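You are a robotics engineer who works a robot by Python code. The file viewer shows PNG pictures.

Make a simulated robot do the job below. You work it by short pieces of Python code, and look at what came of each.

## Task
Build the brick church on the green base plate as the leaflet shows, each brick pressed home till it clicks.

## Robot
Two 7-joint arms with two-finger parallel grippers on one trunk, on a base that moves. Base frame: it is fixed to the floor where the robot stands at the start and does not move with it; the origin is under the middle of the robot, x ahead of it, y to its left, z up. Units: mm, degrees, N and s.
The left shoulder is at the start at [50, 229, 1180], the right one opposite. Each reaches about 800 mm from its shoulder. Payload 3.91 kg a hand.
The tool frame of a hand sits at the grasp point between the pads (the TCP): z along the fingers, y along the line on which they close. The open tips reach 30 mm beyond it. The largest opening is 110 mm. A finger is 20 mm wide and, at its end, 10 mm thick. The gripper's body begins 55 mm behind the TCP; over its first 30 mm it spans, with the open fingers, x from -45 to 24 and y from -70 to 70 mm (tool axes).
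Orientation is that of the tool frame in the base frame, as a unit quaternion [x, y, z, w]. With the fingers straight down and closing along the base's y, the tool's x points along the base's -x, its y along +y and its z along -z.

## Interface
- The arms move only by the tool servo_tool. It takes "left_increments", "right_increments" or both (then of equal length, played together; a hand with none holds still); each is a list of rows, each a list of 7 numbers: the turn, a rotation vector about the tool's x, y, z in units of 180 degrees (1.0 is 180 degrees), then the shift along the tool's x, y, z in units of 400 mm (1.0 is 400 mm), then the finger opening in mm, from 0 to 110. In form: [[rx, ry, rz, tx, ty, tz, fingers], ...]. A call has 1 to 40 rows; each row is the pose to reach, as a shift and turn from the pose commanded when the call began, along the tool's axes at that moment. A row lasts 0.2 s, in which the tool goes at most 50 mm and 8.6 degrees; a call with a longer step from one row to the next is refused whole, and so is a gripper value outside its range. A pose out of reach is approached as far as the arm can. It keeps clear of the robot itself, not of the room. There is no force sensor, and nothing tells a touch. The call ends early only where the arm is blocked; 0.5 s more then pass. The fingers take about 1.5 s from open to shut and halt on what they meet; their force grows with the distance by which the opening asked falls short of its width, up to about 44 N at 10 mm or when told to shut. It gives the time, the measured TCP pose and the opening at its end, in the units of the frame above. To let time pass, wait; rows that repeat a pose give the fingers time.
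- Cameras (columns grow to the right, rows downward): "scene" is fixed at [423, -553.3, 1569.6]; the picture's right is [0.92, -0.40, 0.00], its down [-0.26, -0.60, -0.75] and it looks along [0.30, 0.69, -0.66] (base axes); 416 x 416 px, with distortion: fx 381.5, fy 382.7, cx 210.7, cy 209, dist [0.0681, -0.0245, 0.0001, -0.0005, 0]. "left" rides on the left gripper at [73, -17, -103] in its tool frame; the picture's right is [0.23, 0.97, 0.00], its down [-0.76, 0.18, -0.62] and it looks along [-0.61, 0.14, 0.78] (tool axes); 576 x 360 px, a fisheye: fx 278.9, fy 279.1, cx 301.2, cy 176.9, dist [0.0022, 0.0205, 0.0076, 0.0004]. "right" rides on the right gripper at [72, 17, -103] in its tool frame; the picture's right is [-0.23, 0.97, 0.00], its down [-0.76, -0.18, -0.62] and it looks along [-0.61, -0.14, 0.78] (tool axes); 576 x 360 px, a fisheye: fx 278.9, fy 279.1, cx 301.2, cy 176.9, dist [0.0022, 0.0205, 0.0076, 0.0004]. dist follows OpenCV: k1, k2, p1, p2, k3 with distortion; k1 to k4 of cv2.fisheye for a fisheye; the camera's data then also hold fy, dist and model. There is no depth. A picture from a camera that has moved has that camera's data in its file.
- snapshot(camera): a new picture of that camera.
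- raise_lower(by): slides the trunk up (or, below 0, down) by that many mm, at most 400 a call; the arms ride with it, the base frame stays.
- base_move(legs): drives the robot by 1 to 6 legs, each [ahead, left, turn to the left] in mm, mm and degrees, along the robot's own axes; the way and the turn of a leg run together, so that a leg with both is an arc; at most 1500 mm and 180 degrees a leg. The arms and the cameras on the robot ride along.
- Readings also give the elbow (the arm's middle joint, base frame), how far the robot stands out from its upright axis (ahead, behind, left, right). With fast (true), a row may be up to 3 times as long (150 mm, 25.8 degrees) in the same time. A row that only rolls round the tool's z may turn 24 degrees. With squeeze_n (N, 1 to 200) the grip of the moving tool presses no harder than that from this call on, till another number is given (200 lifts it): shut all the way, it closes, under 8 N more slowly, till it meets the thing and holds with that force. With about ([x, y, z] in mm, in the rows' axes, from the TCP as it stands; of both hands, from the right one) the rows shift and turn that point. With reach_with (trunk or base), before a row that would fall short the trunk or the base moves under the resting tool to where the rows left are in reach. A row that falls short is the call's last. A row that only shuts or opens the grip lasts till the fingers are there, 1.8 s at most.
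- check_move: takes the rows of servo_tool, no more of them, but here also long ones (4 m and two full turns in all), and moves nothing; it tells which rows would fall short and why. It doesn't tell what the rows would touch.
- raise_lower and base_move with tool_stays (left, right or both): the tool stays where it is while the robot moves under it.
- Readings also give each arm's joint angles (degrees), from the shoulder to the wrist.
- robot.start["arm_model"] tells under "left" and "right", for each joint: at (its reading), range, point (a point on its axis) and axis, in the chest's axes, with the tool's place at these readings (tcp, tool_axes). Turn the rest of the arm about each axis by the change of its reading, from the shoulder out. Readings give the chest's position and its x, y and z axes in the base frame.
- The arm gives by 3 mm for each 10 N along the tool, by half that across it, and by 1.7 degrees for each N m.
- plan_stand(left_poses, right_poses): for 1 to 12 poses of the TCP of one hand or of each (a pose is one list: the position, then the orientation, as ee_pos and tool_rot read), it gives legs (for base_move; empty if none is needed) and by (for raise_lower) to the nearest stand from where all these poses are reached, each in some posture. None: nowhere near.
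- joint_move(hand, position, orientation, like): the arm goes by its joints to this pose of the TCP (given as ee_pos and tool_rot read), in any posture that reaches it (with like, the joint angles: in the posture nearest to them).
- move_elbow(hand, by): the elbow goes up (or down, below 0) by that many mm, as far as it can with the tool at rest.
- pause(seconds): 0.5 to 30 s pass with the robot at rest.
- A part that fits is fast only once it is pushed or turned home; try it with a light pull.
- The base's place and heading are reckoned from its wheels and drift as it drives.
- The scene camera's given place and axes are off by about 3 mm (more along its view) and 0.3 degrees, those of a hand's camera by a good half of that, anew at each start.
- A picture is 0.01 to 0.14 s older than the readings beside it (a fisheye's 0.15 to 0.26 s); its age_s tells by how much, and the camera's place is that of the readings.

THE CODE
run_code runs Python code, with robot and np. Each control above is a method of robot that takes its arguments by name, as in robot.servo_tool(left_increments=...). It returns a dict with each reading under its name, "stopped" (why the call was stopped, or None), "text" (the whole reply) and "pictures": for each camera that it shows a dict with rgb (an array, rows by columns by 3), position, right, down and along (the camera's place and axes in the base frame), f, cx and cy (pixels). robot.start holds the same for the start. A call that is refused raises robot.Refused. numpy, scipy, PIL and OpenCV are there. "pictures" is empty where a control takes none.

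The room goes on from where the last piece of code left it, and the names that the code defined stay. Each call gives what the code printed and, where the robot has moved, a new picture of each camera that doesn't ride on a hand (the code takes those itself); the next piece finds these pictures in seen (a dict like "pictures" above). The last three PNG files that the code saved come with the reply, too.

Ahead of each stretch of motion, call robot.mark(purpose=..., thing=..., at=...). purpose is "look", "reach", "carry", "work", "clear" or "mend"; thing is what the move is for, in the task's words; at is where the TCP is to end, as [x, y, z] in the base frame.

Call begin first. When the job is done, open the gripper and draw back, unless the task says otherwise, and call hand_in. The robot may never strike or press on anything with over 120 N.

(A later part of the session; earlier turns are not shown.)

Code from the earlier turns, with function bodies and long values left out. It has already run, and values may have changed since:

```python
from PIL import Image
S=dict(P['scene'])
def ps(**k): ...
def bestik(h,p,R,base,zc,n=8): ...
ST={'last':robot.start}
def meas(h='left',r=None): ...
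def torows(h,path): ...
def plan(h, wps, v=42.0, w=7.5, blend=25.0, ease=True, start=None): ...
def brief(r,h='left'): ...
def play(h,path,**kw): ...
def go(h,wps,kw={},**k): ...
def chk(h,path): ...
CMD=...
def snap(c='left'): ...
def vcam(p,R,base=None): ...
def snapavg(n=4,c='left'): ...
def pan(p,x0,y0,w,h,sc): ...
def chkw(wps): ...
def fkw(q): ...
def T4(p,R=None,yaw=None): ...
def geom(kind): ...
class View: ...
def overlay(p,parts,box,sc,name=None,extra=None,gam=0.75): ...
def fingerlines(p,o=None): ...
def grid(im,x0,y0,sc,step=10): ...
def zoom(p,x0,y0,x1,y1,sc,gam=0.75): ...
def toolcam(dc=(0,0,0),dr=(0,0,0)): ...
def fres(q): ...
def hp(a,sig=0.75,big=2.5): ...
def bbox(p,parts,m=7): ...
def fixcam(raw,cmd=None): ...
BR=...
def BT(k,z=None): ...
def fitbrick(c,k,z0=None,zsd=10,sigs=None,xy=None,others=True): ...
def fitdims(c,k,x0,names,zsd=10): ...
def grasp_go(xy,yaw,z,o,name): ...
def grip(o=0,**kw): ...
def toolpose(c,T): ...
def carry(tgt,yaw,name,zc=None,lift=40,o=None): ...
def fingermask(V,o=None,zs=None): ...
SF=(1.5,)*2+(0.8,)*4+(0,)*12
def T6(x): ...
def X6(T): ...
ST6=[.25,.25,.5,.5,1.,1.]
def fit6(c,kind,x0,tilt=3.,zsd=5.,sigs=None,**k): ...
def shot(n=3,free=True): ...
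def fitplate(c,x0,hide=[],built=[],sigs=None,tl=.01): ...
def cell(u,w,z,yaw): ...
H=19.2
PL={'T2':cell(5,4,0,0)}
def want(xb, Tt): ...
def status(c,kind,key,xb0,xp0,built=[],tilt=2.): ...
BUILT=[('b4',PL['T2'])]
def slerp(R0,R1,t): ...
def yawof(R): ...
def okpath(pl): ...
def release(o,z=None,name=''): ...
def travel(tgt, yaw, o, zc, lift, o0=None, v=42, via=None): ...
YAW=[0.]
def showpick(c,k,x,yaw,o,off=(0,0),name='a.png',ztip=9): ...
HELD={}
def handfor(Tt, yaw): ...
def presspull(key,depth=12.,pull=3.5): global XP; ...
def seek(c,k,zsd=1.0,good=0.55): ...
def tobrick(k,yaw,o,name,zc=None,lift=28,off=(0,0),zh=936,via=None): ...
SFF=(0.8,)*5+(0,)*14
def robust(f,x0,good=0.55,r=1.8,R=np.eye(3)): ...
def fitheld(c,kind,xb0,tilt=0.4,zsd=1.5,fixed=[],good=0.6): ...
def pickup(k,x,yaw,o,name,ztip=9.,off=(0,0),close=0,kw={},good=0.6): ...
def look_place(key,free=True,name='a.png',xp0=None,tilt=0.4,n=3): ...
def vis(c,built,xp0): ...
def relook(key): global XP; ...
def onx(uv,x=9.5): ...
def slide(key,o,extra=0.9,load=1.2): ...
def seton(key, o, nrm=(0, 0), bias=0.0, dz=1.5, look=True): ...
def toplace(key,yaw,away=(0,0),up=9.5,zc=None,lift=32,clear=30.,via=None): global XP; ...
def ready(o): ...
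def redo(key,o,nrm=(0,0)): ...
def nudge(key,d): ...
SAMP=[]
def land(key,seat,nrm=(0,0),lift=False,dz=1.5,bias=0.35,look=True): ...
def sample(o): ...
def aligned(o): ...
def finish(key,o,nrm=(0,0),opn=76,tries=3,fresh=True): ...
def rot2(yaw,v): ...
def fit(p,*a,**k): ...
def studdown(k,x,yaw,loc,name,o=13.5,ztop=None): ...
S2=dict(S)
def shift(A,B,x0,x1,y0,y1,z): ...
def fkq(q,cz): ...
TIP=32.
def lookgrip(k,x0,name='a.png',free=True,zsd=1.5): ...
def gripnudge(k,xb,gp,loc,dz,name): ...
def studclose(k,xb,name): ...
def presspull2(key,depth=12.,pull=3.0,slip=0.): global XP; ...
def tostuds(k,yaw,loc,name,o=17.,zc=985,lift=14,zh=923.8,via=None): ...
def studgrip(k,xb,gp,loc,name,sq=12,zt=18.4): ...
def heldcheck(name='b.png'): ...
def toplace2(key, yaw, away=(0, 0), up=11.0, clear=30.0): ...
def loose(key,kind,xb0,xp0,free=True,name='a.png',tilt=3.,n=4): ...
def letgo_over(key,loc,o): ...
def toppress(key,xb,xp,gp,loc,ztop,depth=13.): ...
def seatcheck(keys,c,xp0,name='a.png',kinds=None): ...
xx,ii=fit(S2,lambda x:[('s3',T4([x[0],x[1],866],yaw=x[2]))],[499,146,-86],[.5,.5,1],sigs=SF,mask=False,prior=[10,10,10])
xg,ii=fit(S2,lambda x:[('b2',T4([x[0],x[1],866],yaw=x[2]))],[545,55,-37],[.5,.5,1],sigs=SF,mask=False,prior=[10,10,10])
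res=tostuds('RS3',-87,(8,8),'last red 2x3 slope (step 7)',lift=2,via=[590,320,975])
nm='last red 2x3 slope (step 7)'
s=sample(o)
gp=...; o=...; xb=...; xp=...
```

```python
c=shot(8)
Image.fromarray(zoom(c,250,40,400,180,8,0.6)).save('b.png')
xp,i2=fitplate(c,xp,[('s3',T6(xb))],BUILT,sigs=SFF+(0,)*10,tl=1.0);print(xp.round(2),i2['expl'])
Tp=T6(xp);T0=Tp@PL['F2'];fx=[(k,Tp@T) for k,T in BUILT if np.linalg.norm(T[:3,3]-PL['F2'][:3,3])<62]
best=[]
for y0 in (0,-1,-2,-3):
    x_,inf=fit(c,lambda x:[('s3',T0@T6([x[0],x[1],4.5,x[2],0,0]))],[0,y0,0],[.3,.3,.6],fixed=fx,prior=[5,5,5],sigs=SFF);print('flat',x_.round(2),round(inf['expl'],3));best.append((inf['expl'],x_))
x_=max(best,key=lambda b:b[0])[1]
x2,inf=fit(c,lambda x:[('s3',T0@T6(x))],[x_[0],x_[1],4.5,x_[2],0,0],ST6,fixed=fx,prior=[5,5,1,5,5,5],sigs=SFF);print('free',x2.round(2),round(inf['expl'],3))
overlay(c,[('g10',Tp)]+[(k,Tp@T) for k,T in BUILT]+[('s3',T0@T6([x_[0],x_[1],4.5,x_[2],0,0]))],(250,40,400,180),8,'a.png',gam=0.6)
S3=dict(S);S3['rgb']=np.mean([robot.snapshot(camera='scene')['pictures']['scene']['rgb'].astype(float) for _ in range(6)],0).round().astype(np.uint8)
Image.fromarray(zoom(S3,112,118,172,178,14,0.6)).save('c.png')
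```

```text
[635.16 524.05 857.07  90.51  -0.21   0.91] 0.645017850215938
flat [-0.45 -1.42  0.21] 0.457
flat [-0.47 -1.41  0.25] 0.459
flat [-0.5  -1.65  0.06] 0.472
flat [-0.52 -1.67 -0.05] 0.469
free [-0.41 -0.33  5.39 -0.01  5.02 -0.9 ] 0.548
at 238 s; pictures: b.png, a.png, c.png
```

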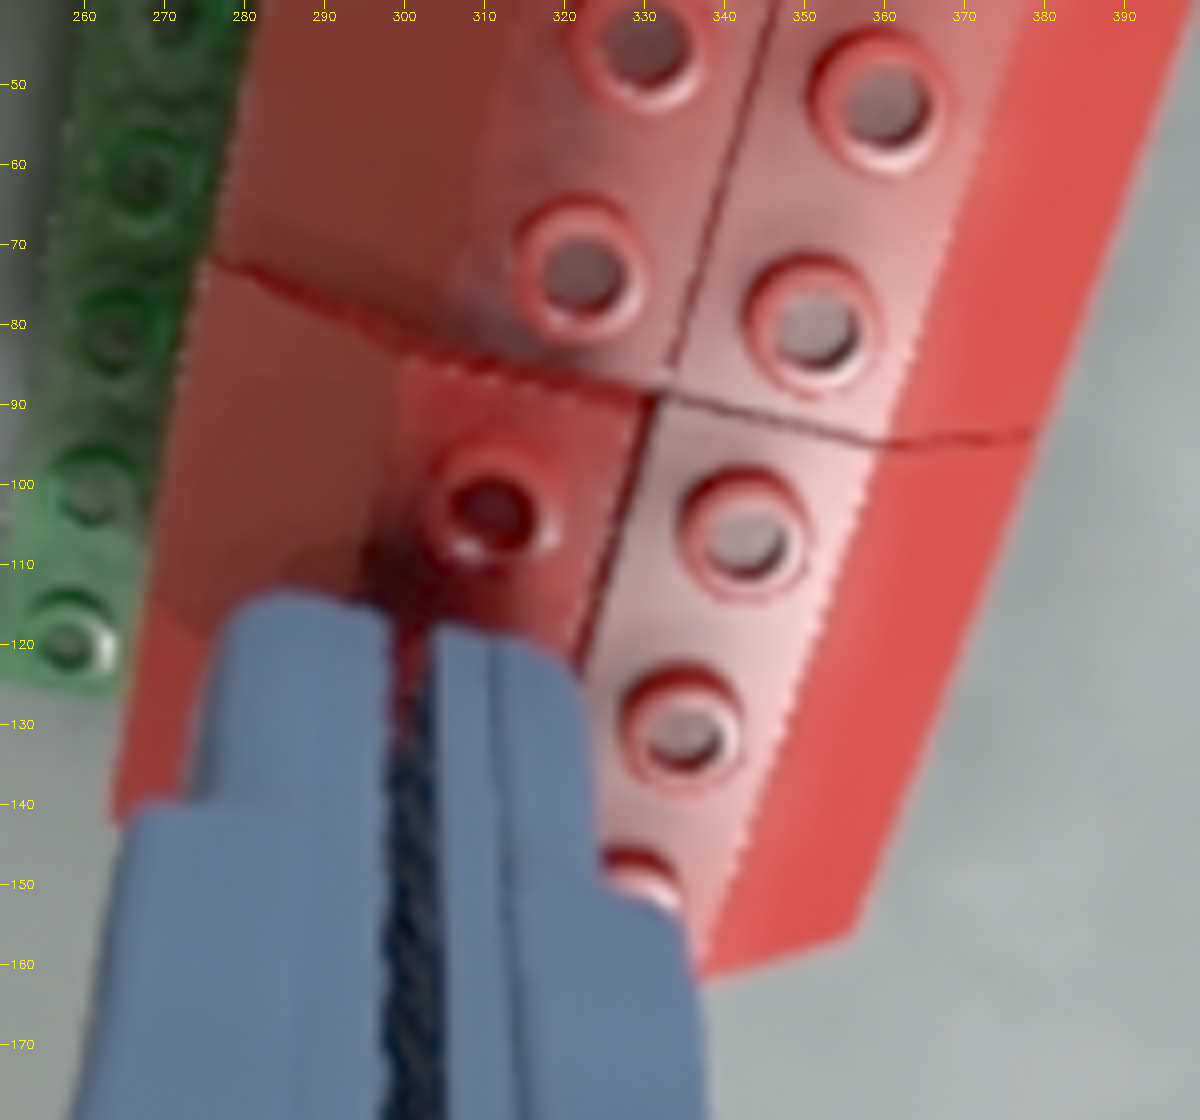

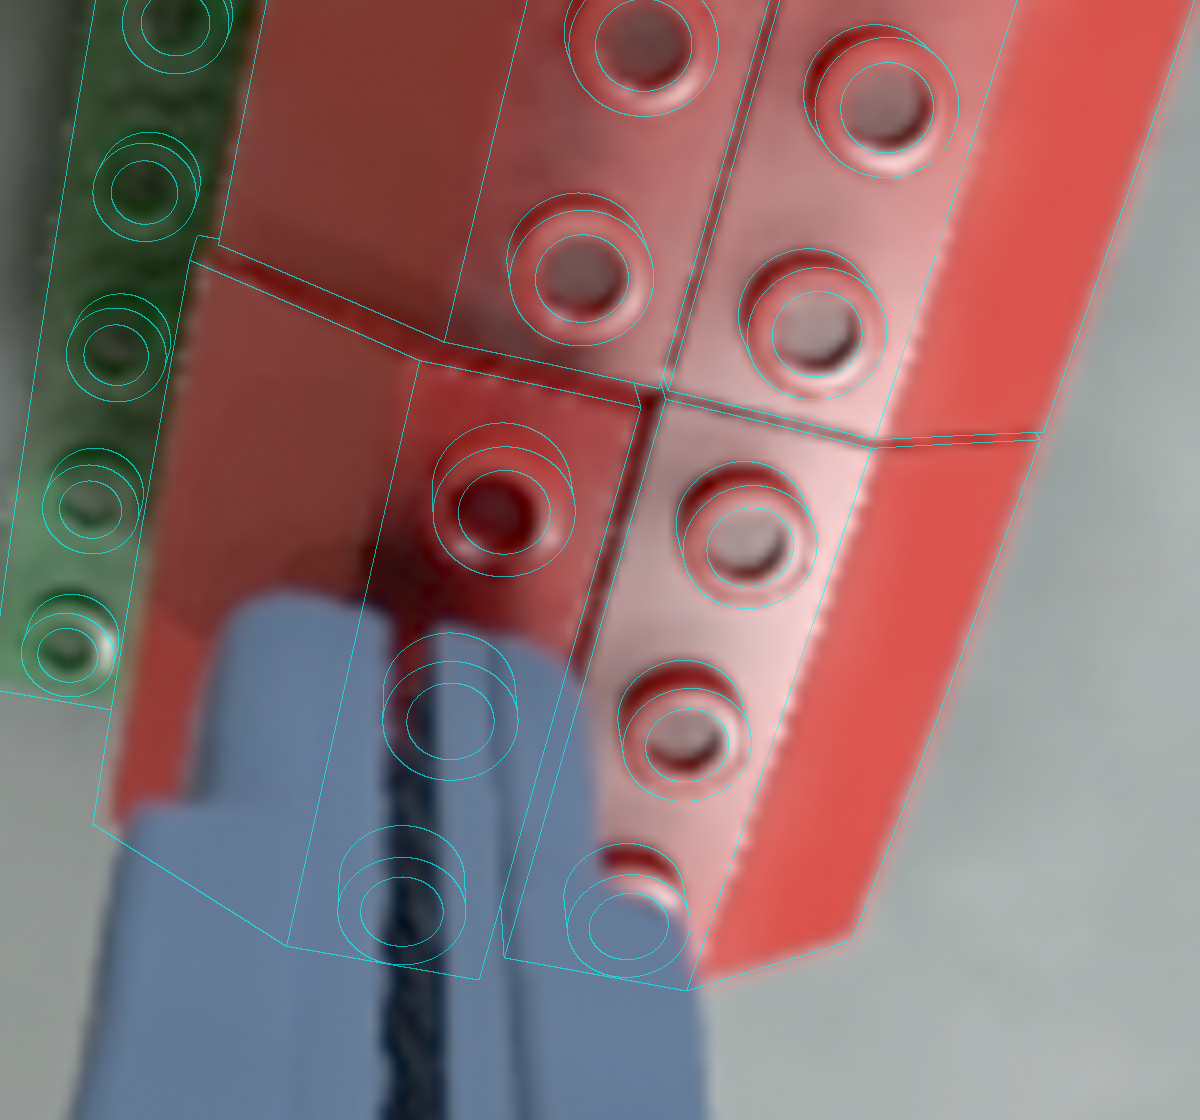

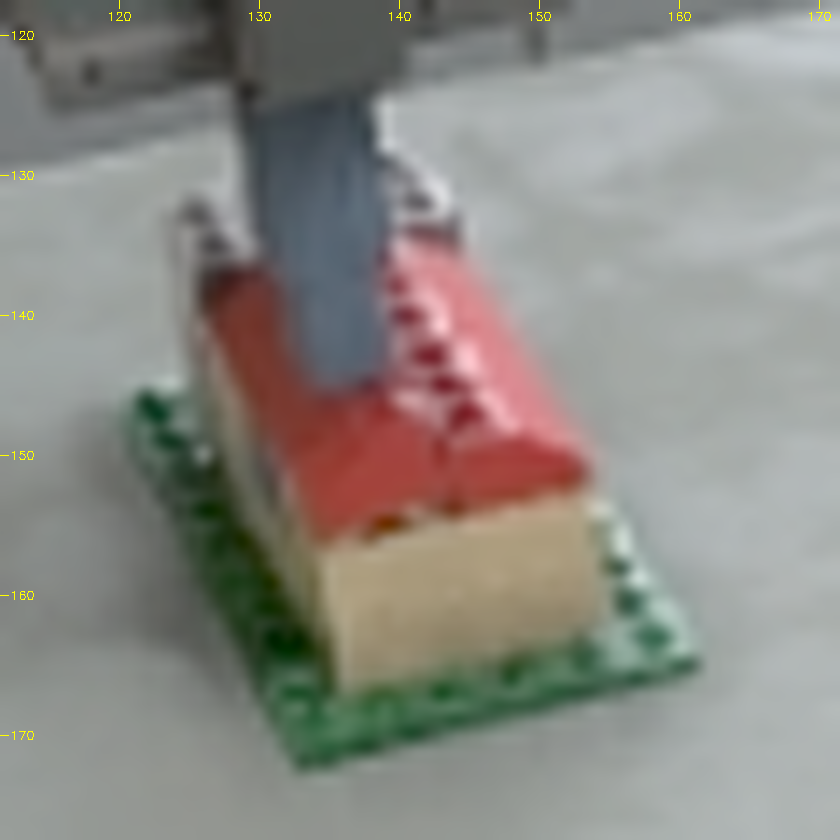

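```python
p,R=CMD['left'];s=np.r_[p[:2]+[1.2,0.5],857.2+6.4+2*H+23.7+TIP];HELD['seat']=s
robot.mark(purpose='work',thing='press home: '+HELD['name'],at=s.round(1).tolist())
play('left',[(s+[0,0,5],R,0),(s+[0.6,0,3],R,0),(s+[1.2,0,1],R,0),(s+[1.5,0,-1],R,0),(s+[1.5,0,-3],R,0)])
xp0=xp.copy();xp0[4:]=0;xp0[:2]=[635.3,525];xb0=X6(T6(xp0)@PL['F2']);xb0[2]+=3
c,xb,xp,o,gp=loose('F2','s3',xb0,xp0,free=False,tilt=4.);print((c['pm']-s).round(2),'tips above seated stud top',round(c['pm'][2]-xp[2]-100.5,2))
Image.fromarray(zoom(c,250,40,400,180,7,0.6)).save('b.png')
```

```text
t=239.3 left pos [624.  485.2 961.5] err [ 0.9 -0.3  6.8] rot err [ 0.08 -0.24 -0.01] open 0.0 q [74.3, 110.8, -87.1, 86.1, 96.5, -78.5, -90.1] chest z 1181.1 stopped None
brick [620.59 485.07 905.02 -87.45  -1.77   3.4 ] 0.48 | plate [636.01 523.95 857.92  90.77] 0.6 
   OFF [ 0.04  1.32  2.29  1.78 -1.77  3.41] tips in brick [-0.89  3.54 24.89]
[ 3.14 -0.86  4.09] tips above seated stud top 3.37
at 239 s; pictures: scene, a.png, b.png
```

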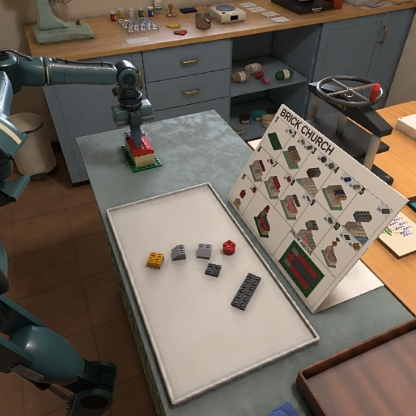

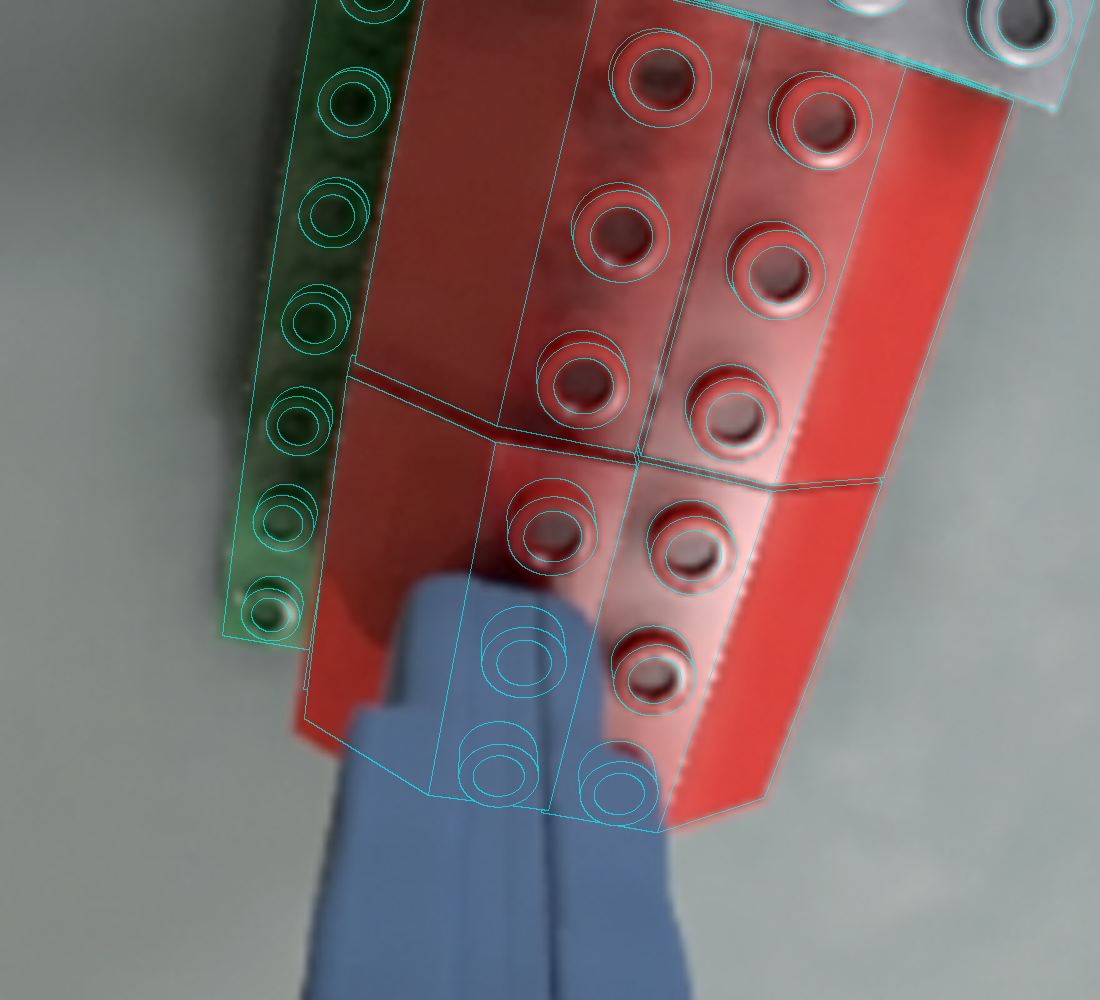

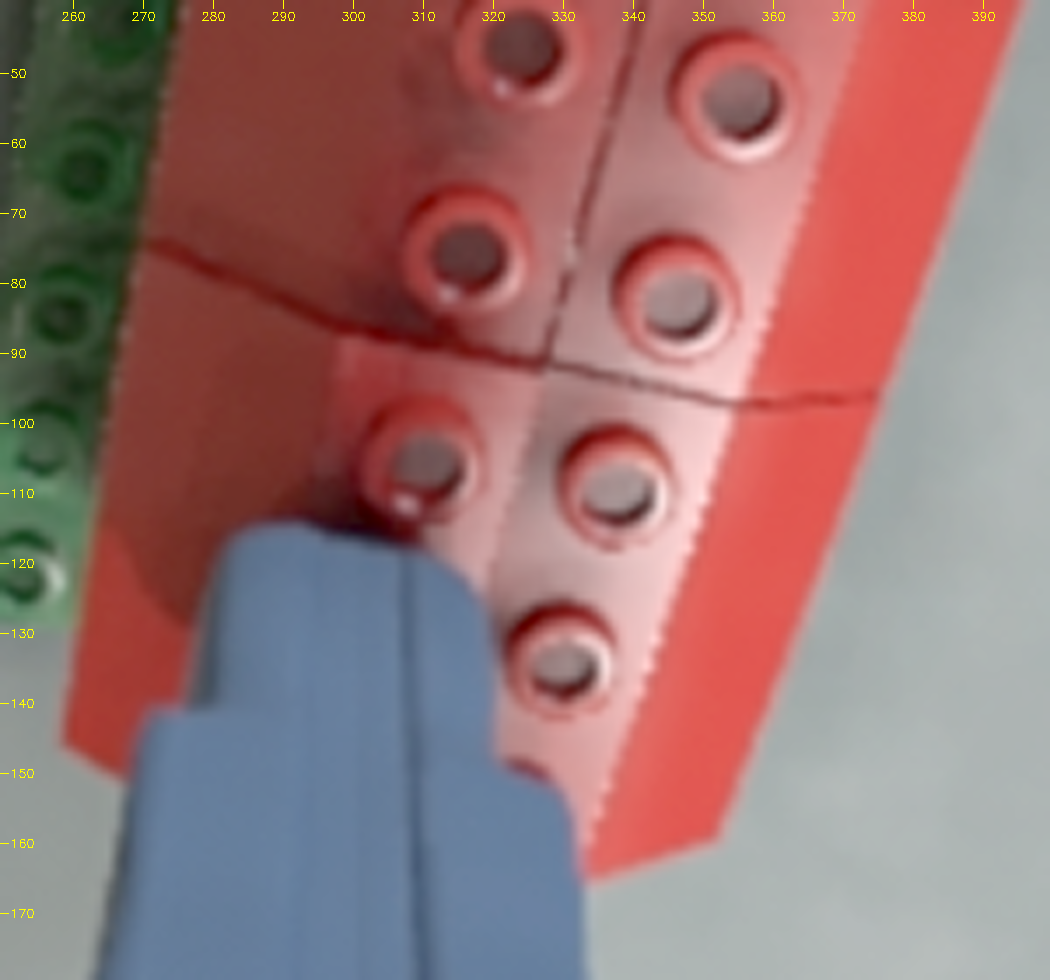

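```python
pl=plan('left',[(s+[1.5,0,-13],R,None,4.5)]);play('left',pl+[pl[-1]])
c=shot(3,False);xq,i2=robust(lambda x,sg:fitplate(c,x,[('s3',T6(xp)@PL['F2'])],BUILT,sigs=sg),xp,0.58);h_=c['pm'][2]-xq[2]-100.5;print('tips above seated stud top',round(h_,2))
if h_<1.3:
    BUILT.append(('s3',PL['F2']))
    robot.mark(purpose='clear',thing=HELD['name'],at=(s+[1.5,0,20]).round(1).tolist())
    play('left',plan('left',[(s+[1.5,0,5],R,0,9),(s+[1.5,0,20],R,30,12)]),squeeze_n=200)
    c=shot(4);XP=seatcheck(['F2','F1','RS2'],c,xq*[1,1,1,1,0,0]+[-0.5,0.3,0.5,0,0,0]);XP[4:]=0
```

```text
t=240.3 left pos [622.7 485.5 957.4] err [-0.4 -0.  12.7] rot err [-0.   -0.65  0.15] open 0.0 q [74.1, 110.7, -87.8, 86.0, 96.6, -77.3, -90.2] chest z 1180.2 stopped None
tips above seated stud top 0.05
t=241.6 left pos [623.4 484.2 977.5] err [ 0.3 -1.3 -0.2] rot err [ 0.    0.16 -0.01] open 30.1 q [77.2, 111.2, -85.9, 86.7, 95.1, -82.5, -89.6] chest z 1182.5 stopped None
plate [634.37 525.29 859.97  90.64] 0.57
   F2 height 0.47 tilts [-0.62 -0.42] sd [0.13 0.14 0.19] 0.42
   F1 height 0.29 tilts [-0.05 -0.38] sd [0.12 0.07 0.08] 0.66
   RS2 height 0.33 tilts [-0.38  0.09] sd [0.14 0.15 0.16] 0.58
at 242 s; pictures: scene, a.png
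```

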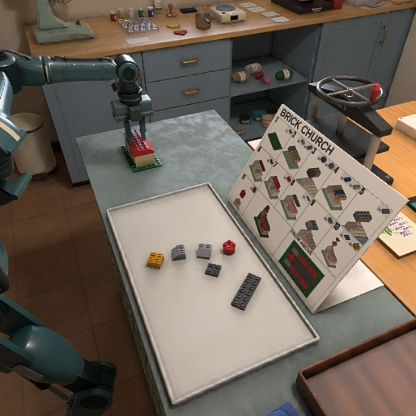

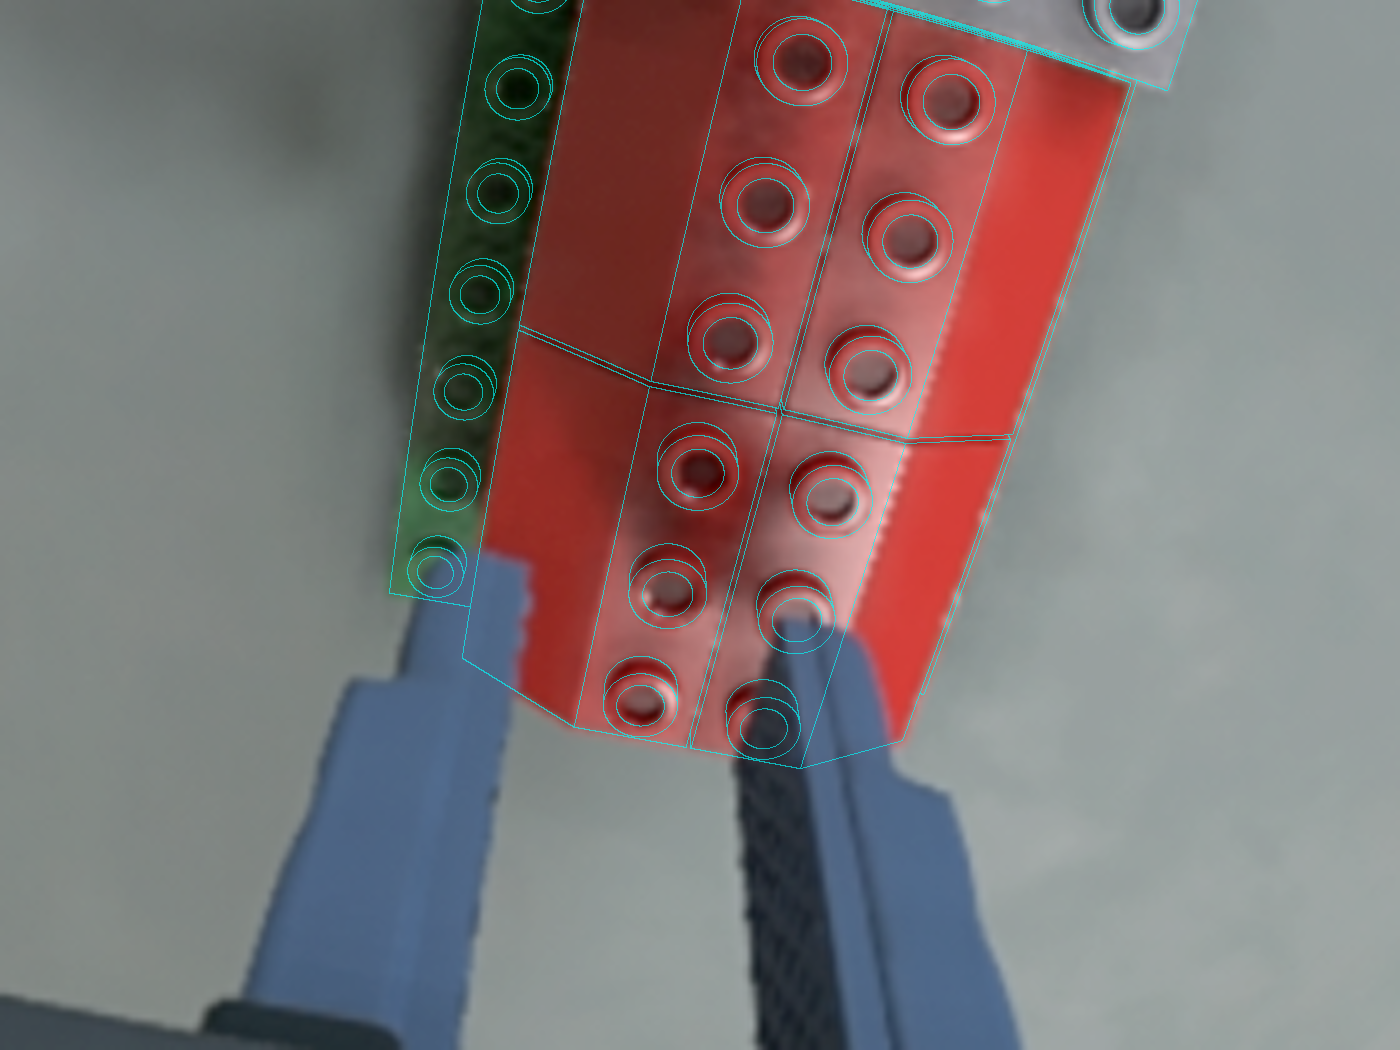

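```python
import inspect
from PIL import Image
s=robot.snapshot(camera='scene')['pictures']['scene']['rgb'];Image.fromarray(s).resize((1040,1040),Image.LANCZOS).save('a.png')
s=robot.snapshot(camera='left')['pictures']['left']['rgb'];Image.fromarray(s).resize((1152,720),Image.LANCZOS).save('b.png')
import os;print(sorted(os.listdir('.')))
```

```text
['.link', '.mark', '.new', '.shown', 'a.png', 'b.png', 'c.png', 'left.png', 'now.json', 'pics', 'printed.txt', 'right.png', 'scene.png']
at 242 s; pictures: a.png, b.png
```

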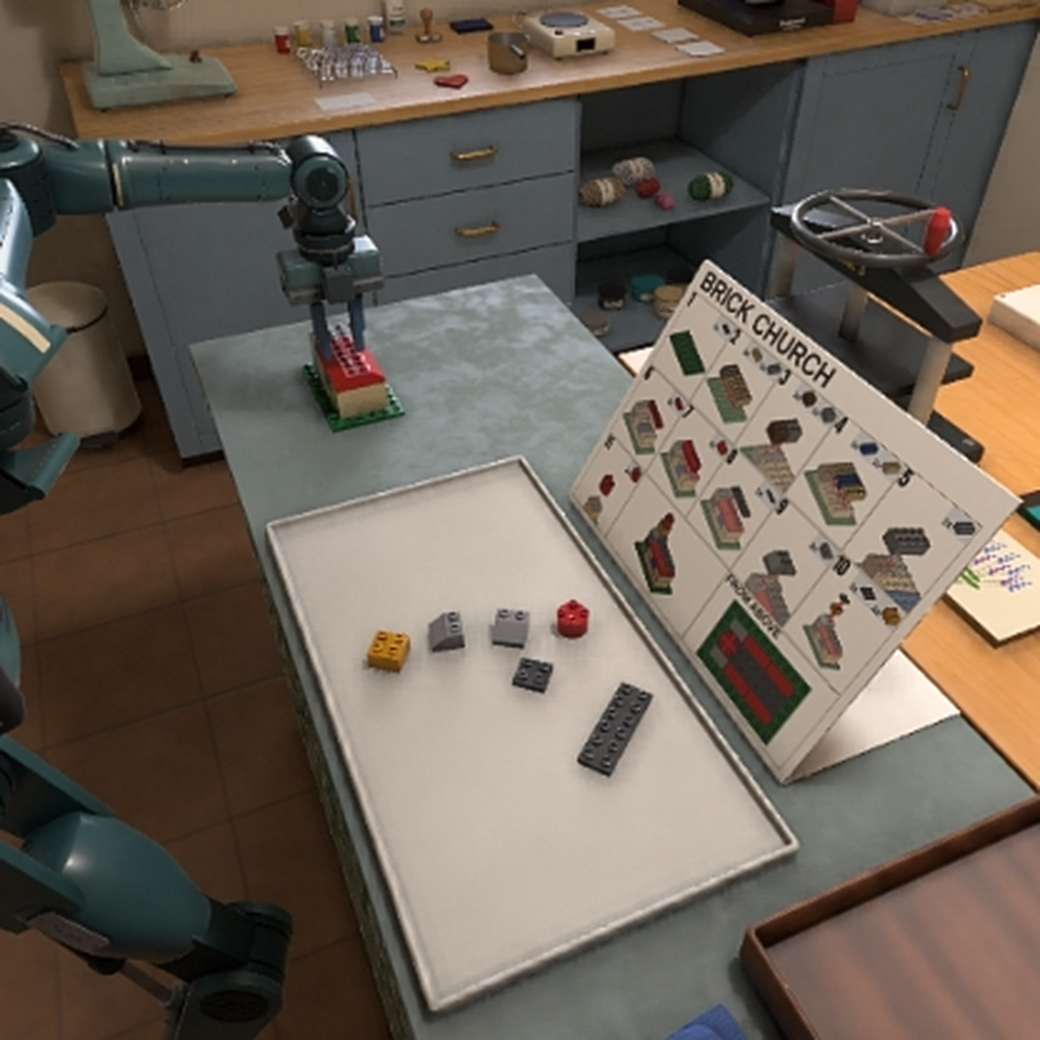

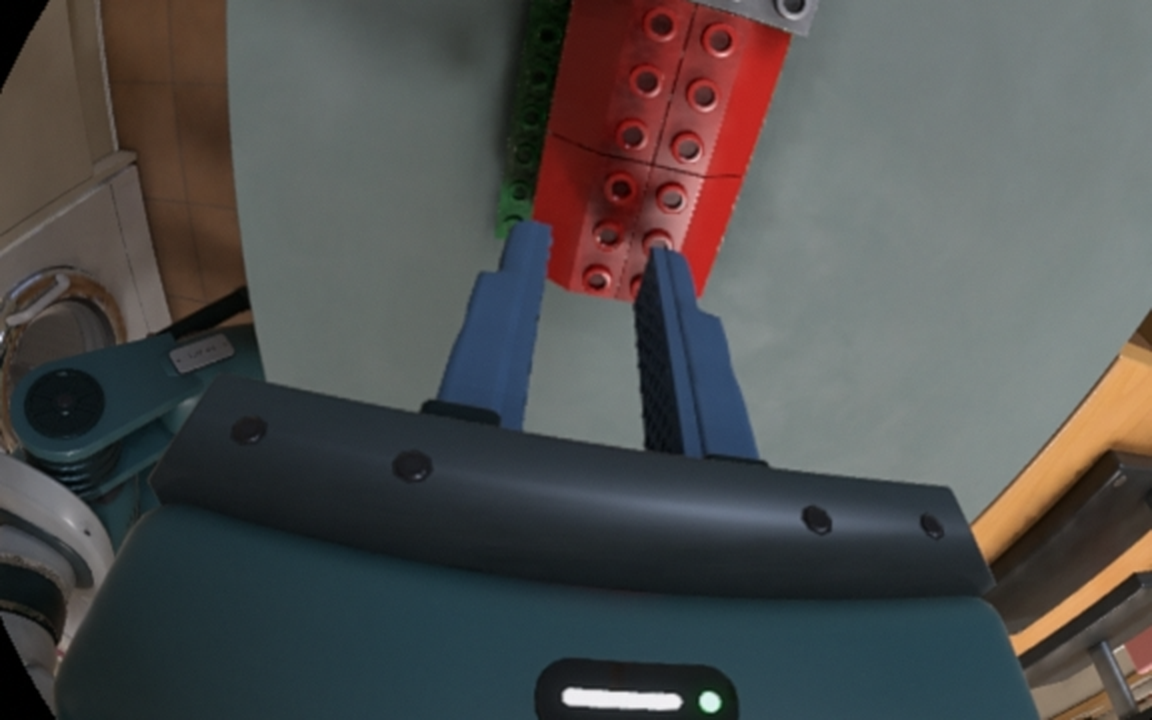

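```python
import cv2
cs=robot.snapshot(camera='scene')['pictures']['scene']
K=np.array([[381.5,0,210.7],[0,382.7,209],[0,0,1]]);D=np.array([0.0681,-0.0245,0.0001,-0.0005,0])
def sray(u,v):
    n=cv2.undistortPoints(np.array([[[u,v]]],float),K,D)[0,0]
    return n[0]*np.array(cs['right'])+n[1]*np.array(cs['down'])+np.array(cs['along'])
def shit(u,v,z):
    d=sray(u,v);p=np.array(cs['position']);return p+d*(z-p[2])/d[2]
for nm,(u,v,z) in dict(bl=(570,497,858),br=(783,780,858),tray_fr=(797,848,872),tray_bk=(522,459,872)).items():
    print(nm,shit(u/2.5-.3,v/2.5-.3,z).round(0))
for z in (1000,1050,1100):
    print(z,shit(706/2.5,261/2.5,z).round(0),shit(1022/2.5,503/2.5,z).round(0))
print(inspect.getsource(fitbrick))
for n in ['edges','geom','model','brickmodel']:
    if n in globals(): print(n)
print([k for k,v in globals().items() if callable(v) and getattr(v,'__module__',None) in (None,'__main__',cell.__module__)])
```

```text
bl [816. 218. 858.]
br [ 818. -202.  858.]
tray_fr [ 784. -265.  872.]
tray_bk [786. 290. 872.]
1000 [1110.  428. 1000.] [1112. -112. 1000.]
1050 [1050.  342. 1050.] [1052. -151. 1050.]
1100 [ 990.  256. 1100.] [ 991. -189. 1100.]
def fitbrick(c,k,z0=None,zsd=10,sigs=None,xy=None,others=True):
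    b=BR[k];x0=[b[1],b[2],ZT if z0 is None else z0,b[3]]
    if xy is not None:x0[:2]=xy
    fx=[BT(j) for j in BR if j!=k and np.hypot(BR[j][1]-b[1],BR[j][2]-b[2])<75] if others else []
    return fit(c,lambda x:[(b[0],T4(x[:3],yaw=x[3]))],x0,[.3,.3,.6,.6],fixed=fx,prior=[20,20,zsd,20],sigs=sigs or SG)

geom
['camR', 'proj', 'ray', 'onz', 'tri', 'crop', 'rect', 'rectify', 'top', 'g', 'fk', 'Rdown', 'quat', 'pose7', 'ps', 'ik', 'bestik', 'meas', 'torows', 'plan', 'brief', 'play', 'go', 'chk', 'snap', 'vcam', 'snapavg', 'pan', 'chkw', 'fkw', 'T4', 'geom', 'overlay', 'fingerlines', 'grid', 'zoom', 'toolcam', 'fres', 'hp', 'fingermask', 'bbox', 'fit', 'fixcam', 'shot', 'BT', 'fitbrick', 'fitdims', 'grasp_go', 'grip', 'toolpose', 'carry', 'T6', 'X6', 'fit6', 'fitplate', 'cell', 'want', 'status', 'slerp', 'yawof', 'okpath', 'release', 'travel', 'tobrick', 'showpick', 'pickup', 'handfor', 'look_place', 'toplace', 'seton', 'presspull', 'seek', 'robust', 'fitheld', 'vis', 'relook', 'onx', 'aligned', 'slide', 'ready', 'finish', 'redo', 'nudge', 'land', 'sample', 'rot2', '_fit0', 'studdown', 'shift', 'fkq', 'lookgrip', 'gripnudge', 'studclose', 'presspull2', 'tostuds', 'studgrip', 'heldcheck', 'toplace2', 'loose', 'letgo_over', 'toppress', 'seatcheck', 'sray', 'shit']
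at 242 s; pictures: none, as the robot has not moved
```

```python
PL['P26']=cell(6,3,3*H,0);PL['GS1']=cell(2,4,3*H,0);PL['GS2']=cell(2,2,3*H,180);PL['OR']=cell(2,3,4*H,0);PL['P22']=cell(2,3,5*H,0);PL['RD']=cell(2,3,5*H+6.4,0)
YAW[0]=yawof(CMD['left'][1]);print(YAW)
out=tostuds('P26',-142.,(0,0),'dark grey 2x6 plate',o=46.,lift=2,zh=912.)
if out: c,xb,gp=out;overlay(c,[('p6',T6(xb))],(170,0,450,230),4,'a.png',fingerlines(c),gam=0.55)
```

```text
[np.float64(-90.15009680422293)]
t=246.1 left pos [ 704.1 -105.7  912.4] err [0.7 0.4 0.4] rot err [0.07 0.15 0.03] open 45.5 q [77.7, 30.2, -84.6, 75.8, 79.9, -86.6, -71.2] chest z 1180.5 stopped None
brick [ 699.71 -106.1   861.15   37.91    0.39    0.35] 0.52 tips in brick [ 2.74 -2.08 18.88] fk [ 704.7 -106.3  911.7]
at 246 s; pictures: scene, a.png
```

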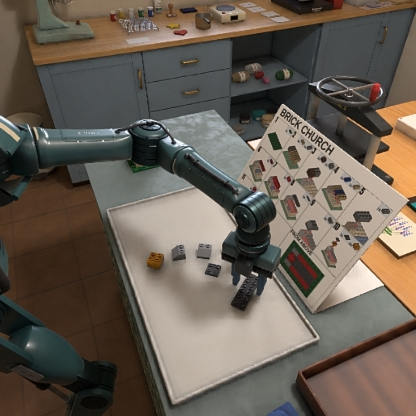

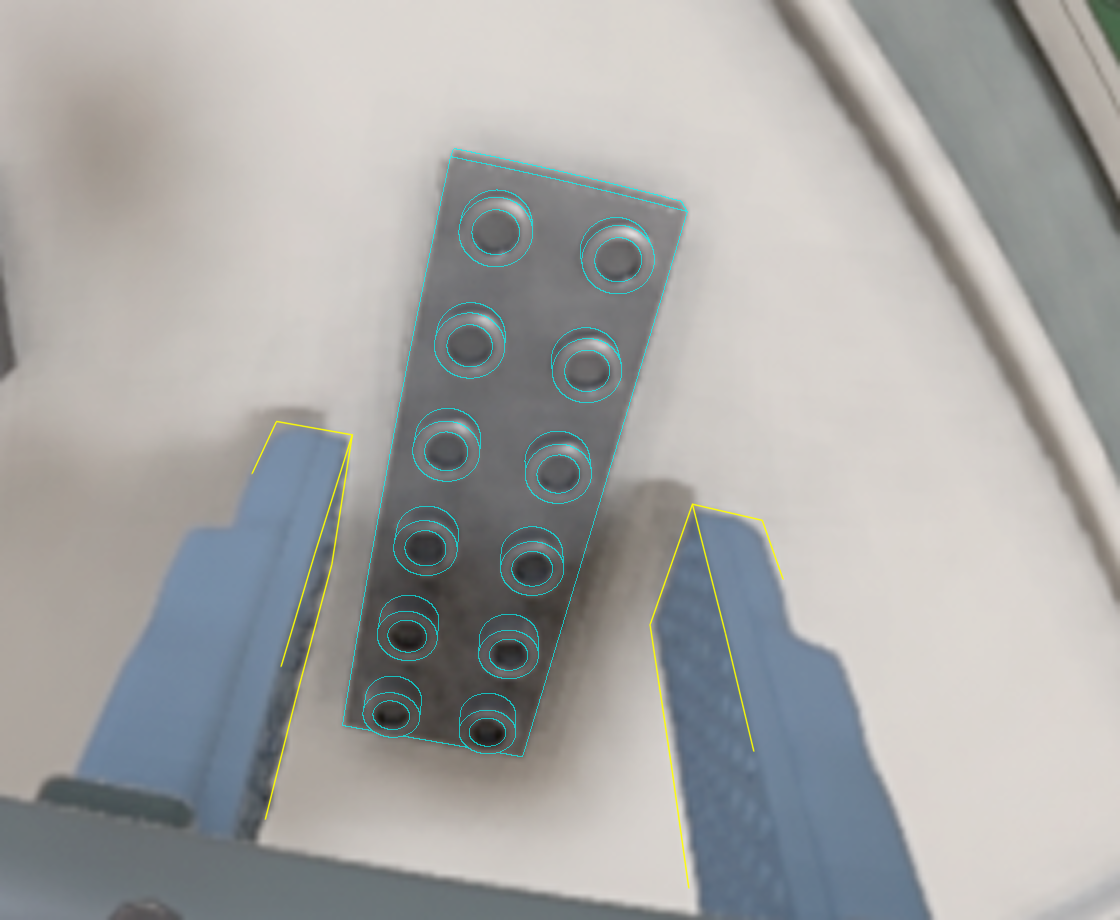

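```python
c,xb,gp=gripnudge('P26',xb,gp,(0,0),-(gp[2]-2.2),'dark grey 2x6 plate')
overlay(c,[('p6',T6(xb))],(170,0,450,230),4,'a.png',fingerlines(c),gam=0.55)
```

```text
t=247.8 left pos [ 699.2 -105.9  895.7] err [-0.7  0.3  0.4] rot err [0.07 0.15 0.03] open 45.5 q [75.9, 29.9, -85.7, 75.6, 78.8, -84.3, -70.8] chest z 1187.5 stopped None
brick [ 700.81 -105.48  860.45   37.9     0.67    0.61] 0.48 tips in brick [-1.14  0.07  2.86] fk [ 700.6 -106.9  897.3]
at 248 s; pictures: scene, a.png
```

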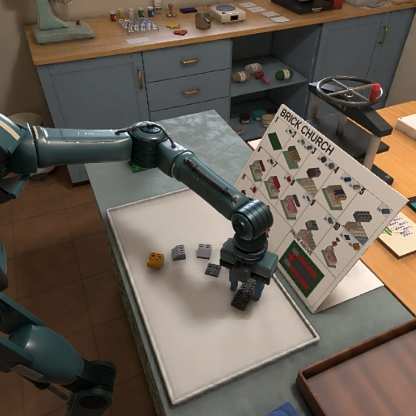

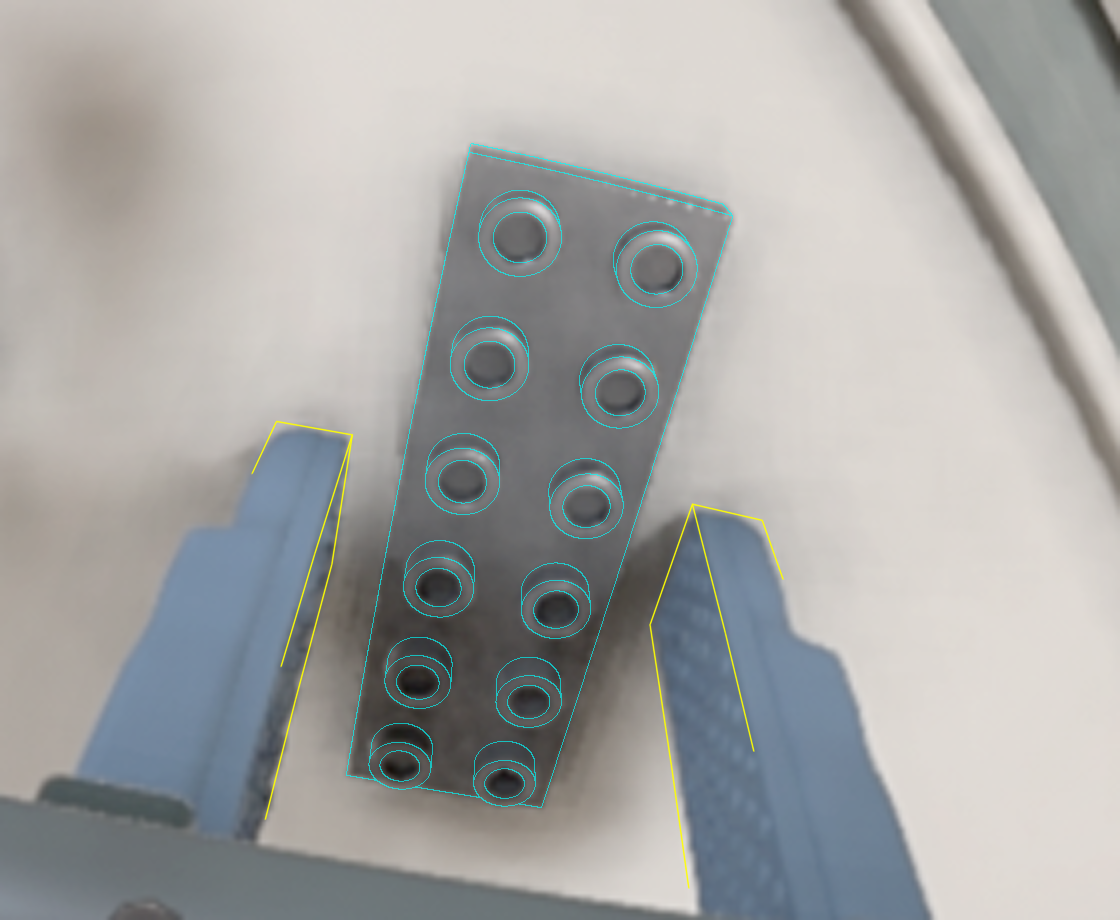

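```python
p,R=CMD['left'];q=p+np.r_[rot2(xb[3],[0.6,0]),-2.0]
robot.mark(purpose='reach',thing='dark grey 2x6 plate',at=q.round(1).tolist())
play('left',[(q,R,42),(q,R,0)])
c,xb,gp=lookgrip('P26',xb)
HELD.update(k='P26',kind='p6',HT=toolpose(c,T6(xb)),name='dark grey 2x6 plate',c=c,xb=xb);HELD.pop('xp',None);print(HELD['HT'].round(3))
overlay(c,[('p6',T6(xb))],(170,0,450,230),4,'a.png',fingerlines(c),gam=0.55)
```

```text
t=248.4 left pos [ 701.1 -107.3  895.6] err [ 0.7 -1.5  2.3] rot err [0.07 0.15 0.03] open 30.5 q [75.8, 29.8, -85.6, 75.3, 78.8, -84.3, -71.0] chest z 1187.4 stopped None
brick [ 700.74 -105.67  860.12   37.84    0.72    0.54] 0.44 tips in brick [-0.37  0.18  1.19] fk [ 701.2 -107.   896.6]
[[ 1.     0.005  0.009  0.359]
 [ 0.004 -1.     0.011  0.17 ]
 [ 0.009 -0.011 -1.    33.195]
 [ 0.     0.     0.     1.   ]]
at 248 s; pictures: scene, a.png
```

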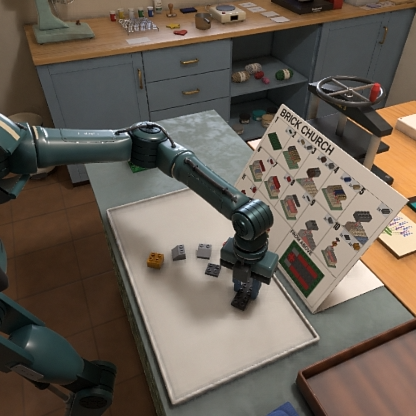

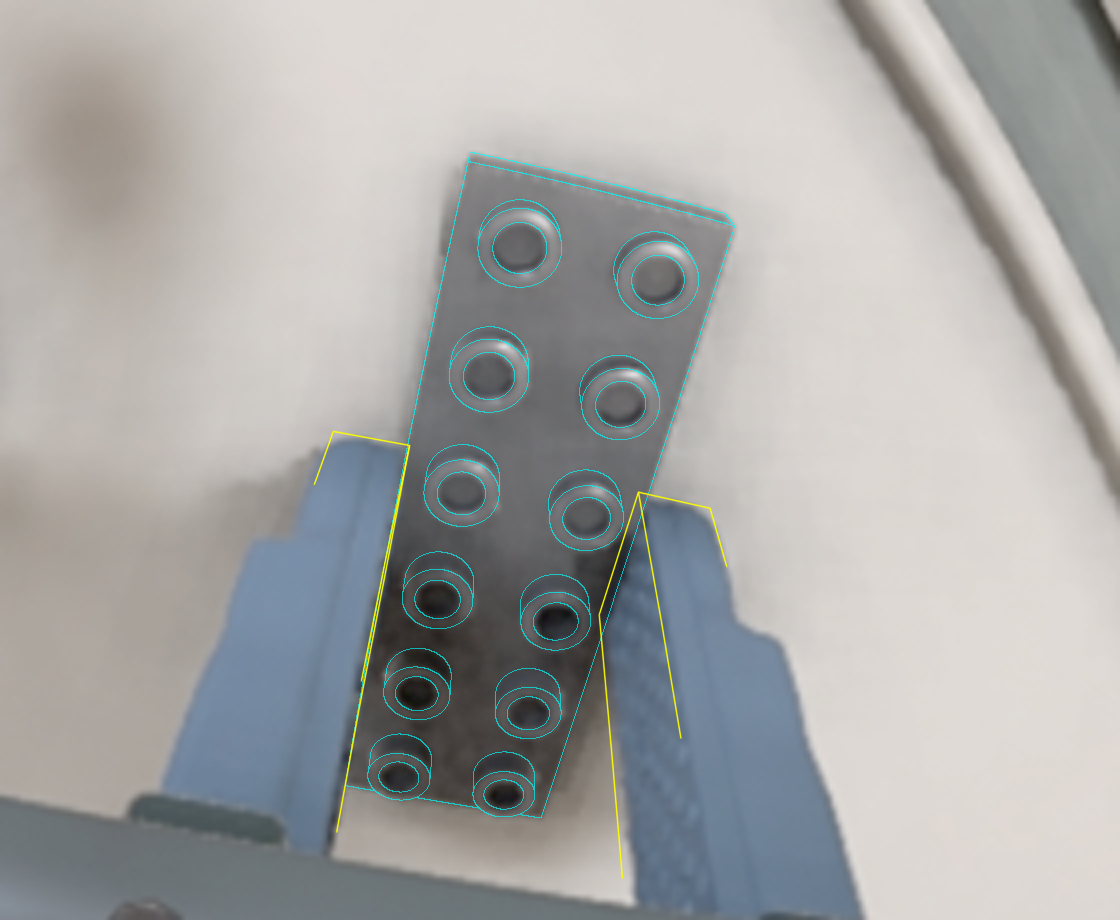

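```python
del BR['P26']
o=toplace('P26',-90.,away=(0,0),up=9.5,clear=28.,lift=30)
print(HELD['good'])
```

```text
t=253.3 left pos [634.5 509.6 963.6] err [ 0.1  0.7 -0.1] rot err [ 0.24 -0.08  0.23] open 30.5 q [76.7, 108.4, -88.3, 79.0, 96.1, -80.0, -93.6] chest z 1185.9 stopped None
brick [634.7  509.45 930.68  90.9    0.15   0.22] 0.49 in tool [ 0.4   0.3  33.02] | plate [634.55 524.47 856.66  90.53] 0.6 
   OFF [-0.    0.98 10.01  0.38  0.15  0.21]
True
at 253 s; pictures: scene, a.png
```

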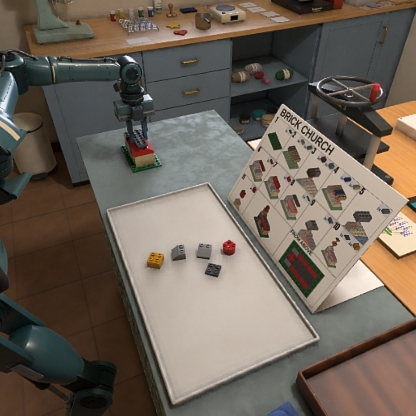

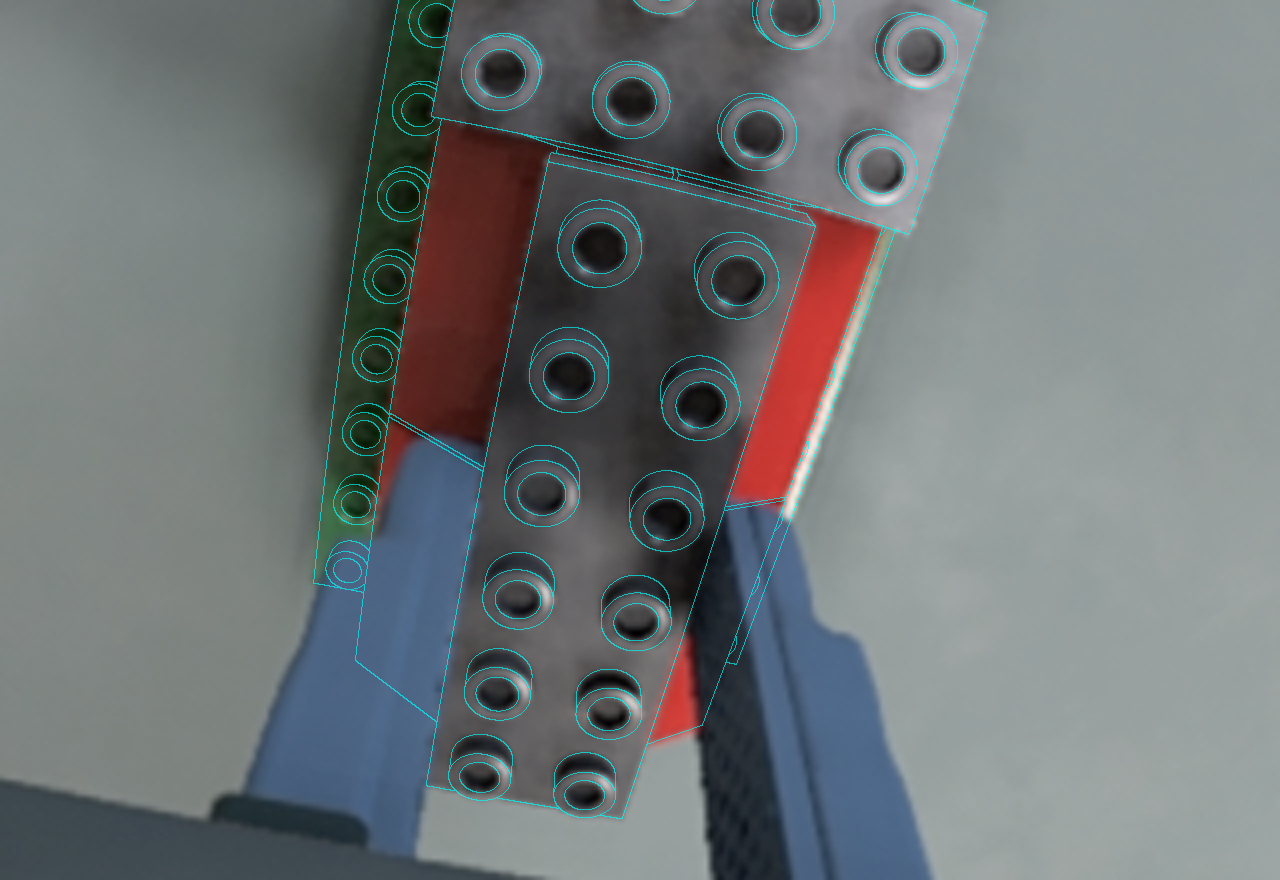

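```python
SAMP.clear();s=sample(o);s[2]+=0.5*(857.0-XP[2])
o=land('P26',np.mean(SAMP,0),(0,0));print(aligned(o),HELD['good'])
```

```text
t=254.7 left pos [634.5 508.7 958.1] err [0.1 0.7 2.8] rot err [ 0.16 -0.16  0.13] open 30.5 q [76.5, 108.1, -89.2, 79.0, 96.5, -78.8, -93.9] chest z 1186.0 stopped None
brick [635.56 508.4  925.77  90.52  -0.02   0.22] 0.49 in tool [ 0.48  0.28 32.88] | plate [634.91 524.42 858.04  90.65] 0.61 
   OFF [ 0.47 -0.03  3.72 -0.13 -0.02  0.21]
   hand above seat [ 0.82 -0.12  4.8 ]
True True
at 255 s; pictures: scene, a.png
```

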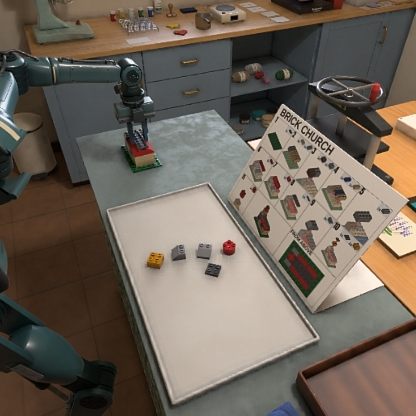

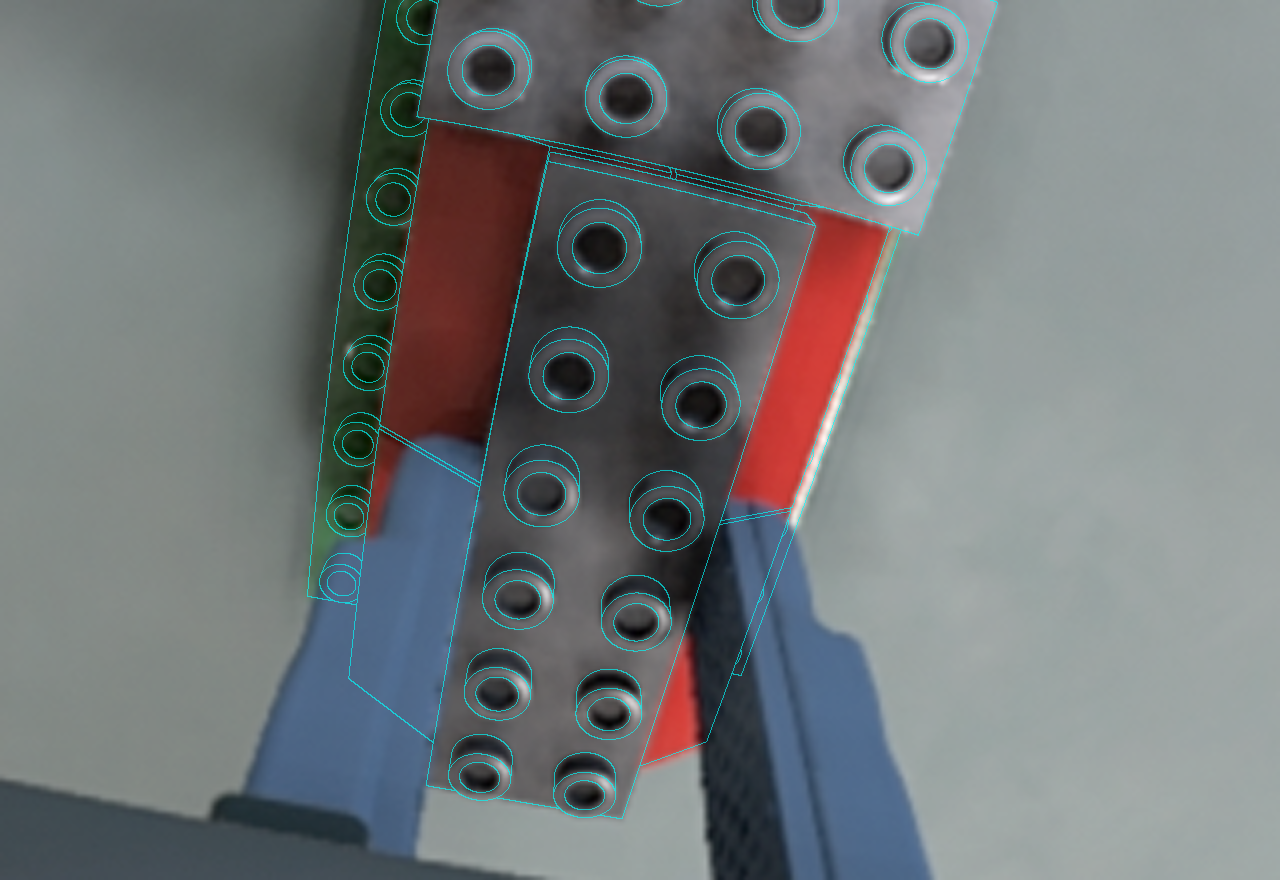

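```python
ok=presspull2('P26',depth=15.,pull=3.0);print(ok)
```

```text
t=256.1 left pos [633.4 506.1 955. ] err [-1.  -1.9 15.6] rot err [ 0.41 -0.89  0.29] open 30.6 q [78.1, 108.1, -91.0, 79.0, 95.7, -77.9, -93.6] chest z 1183.7 stopped None
brick [634.96 507.54 923.81  90.63  -0.14   0.14] 0.49 in tool [ 0.54  0.25 31.87] | plate [634.45 523.47 857.21  90.52] 0.67 
   OFF [ 0.36  0.06  2.6   0.11 -0.14  0.14]
   hand above seat [-0.13 -1.23  1.28]
   NOT SEATED
False
at 256 s; pictures: scene, b.png
```

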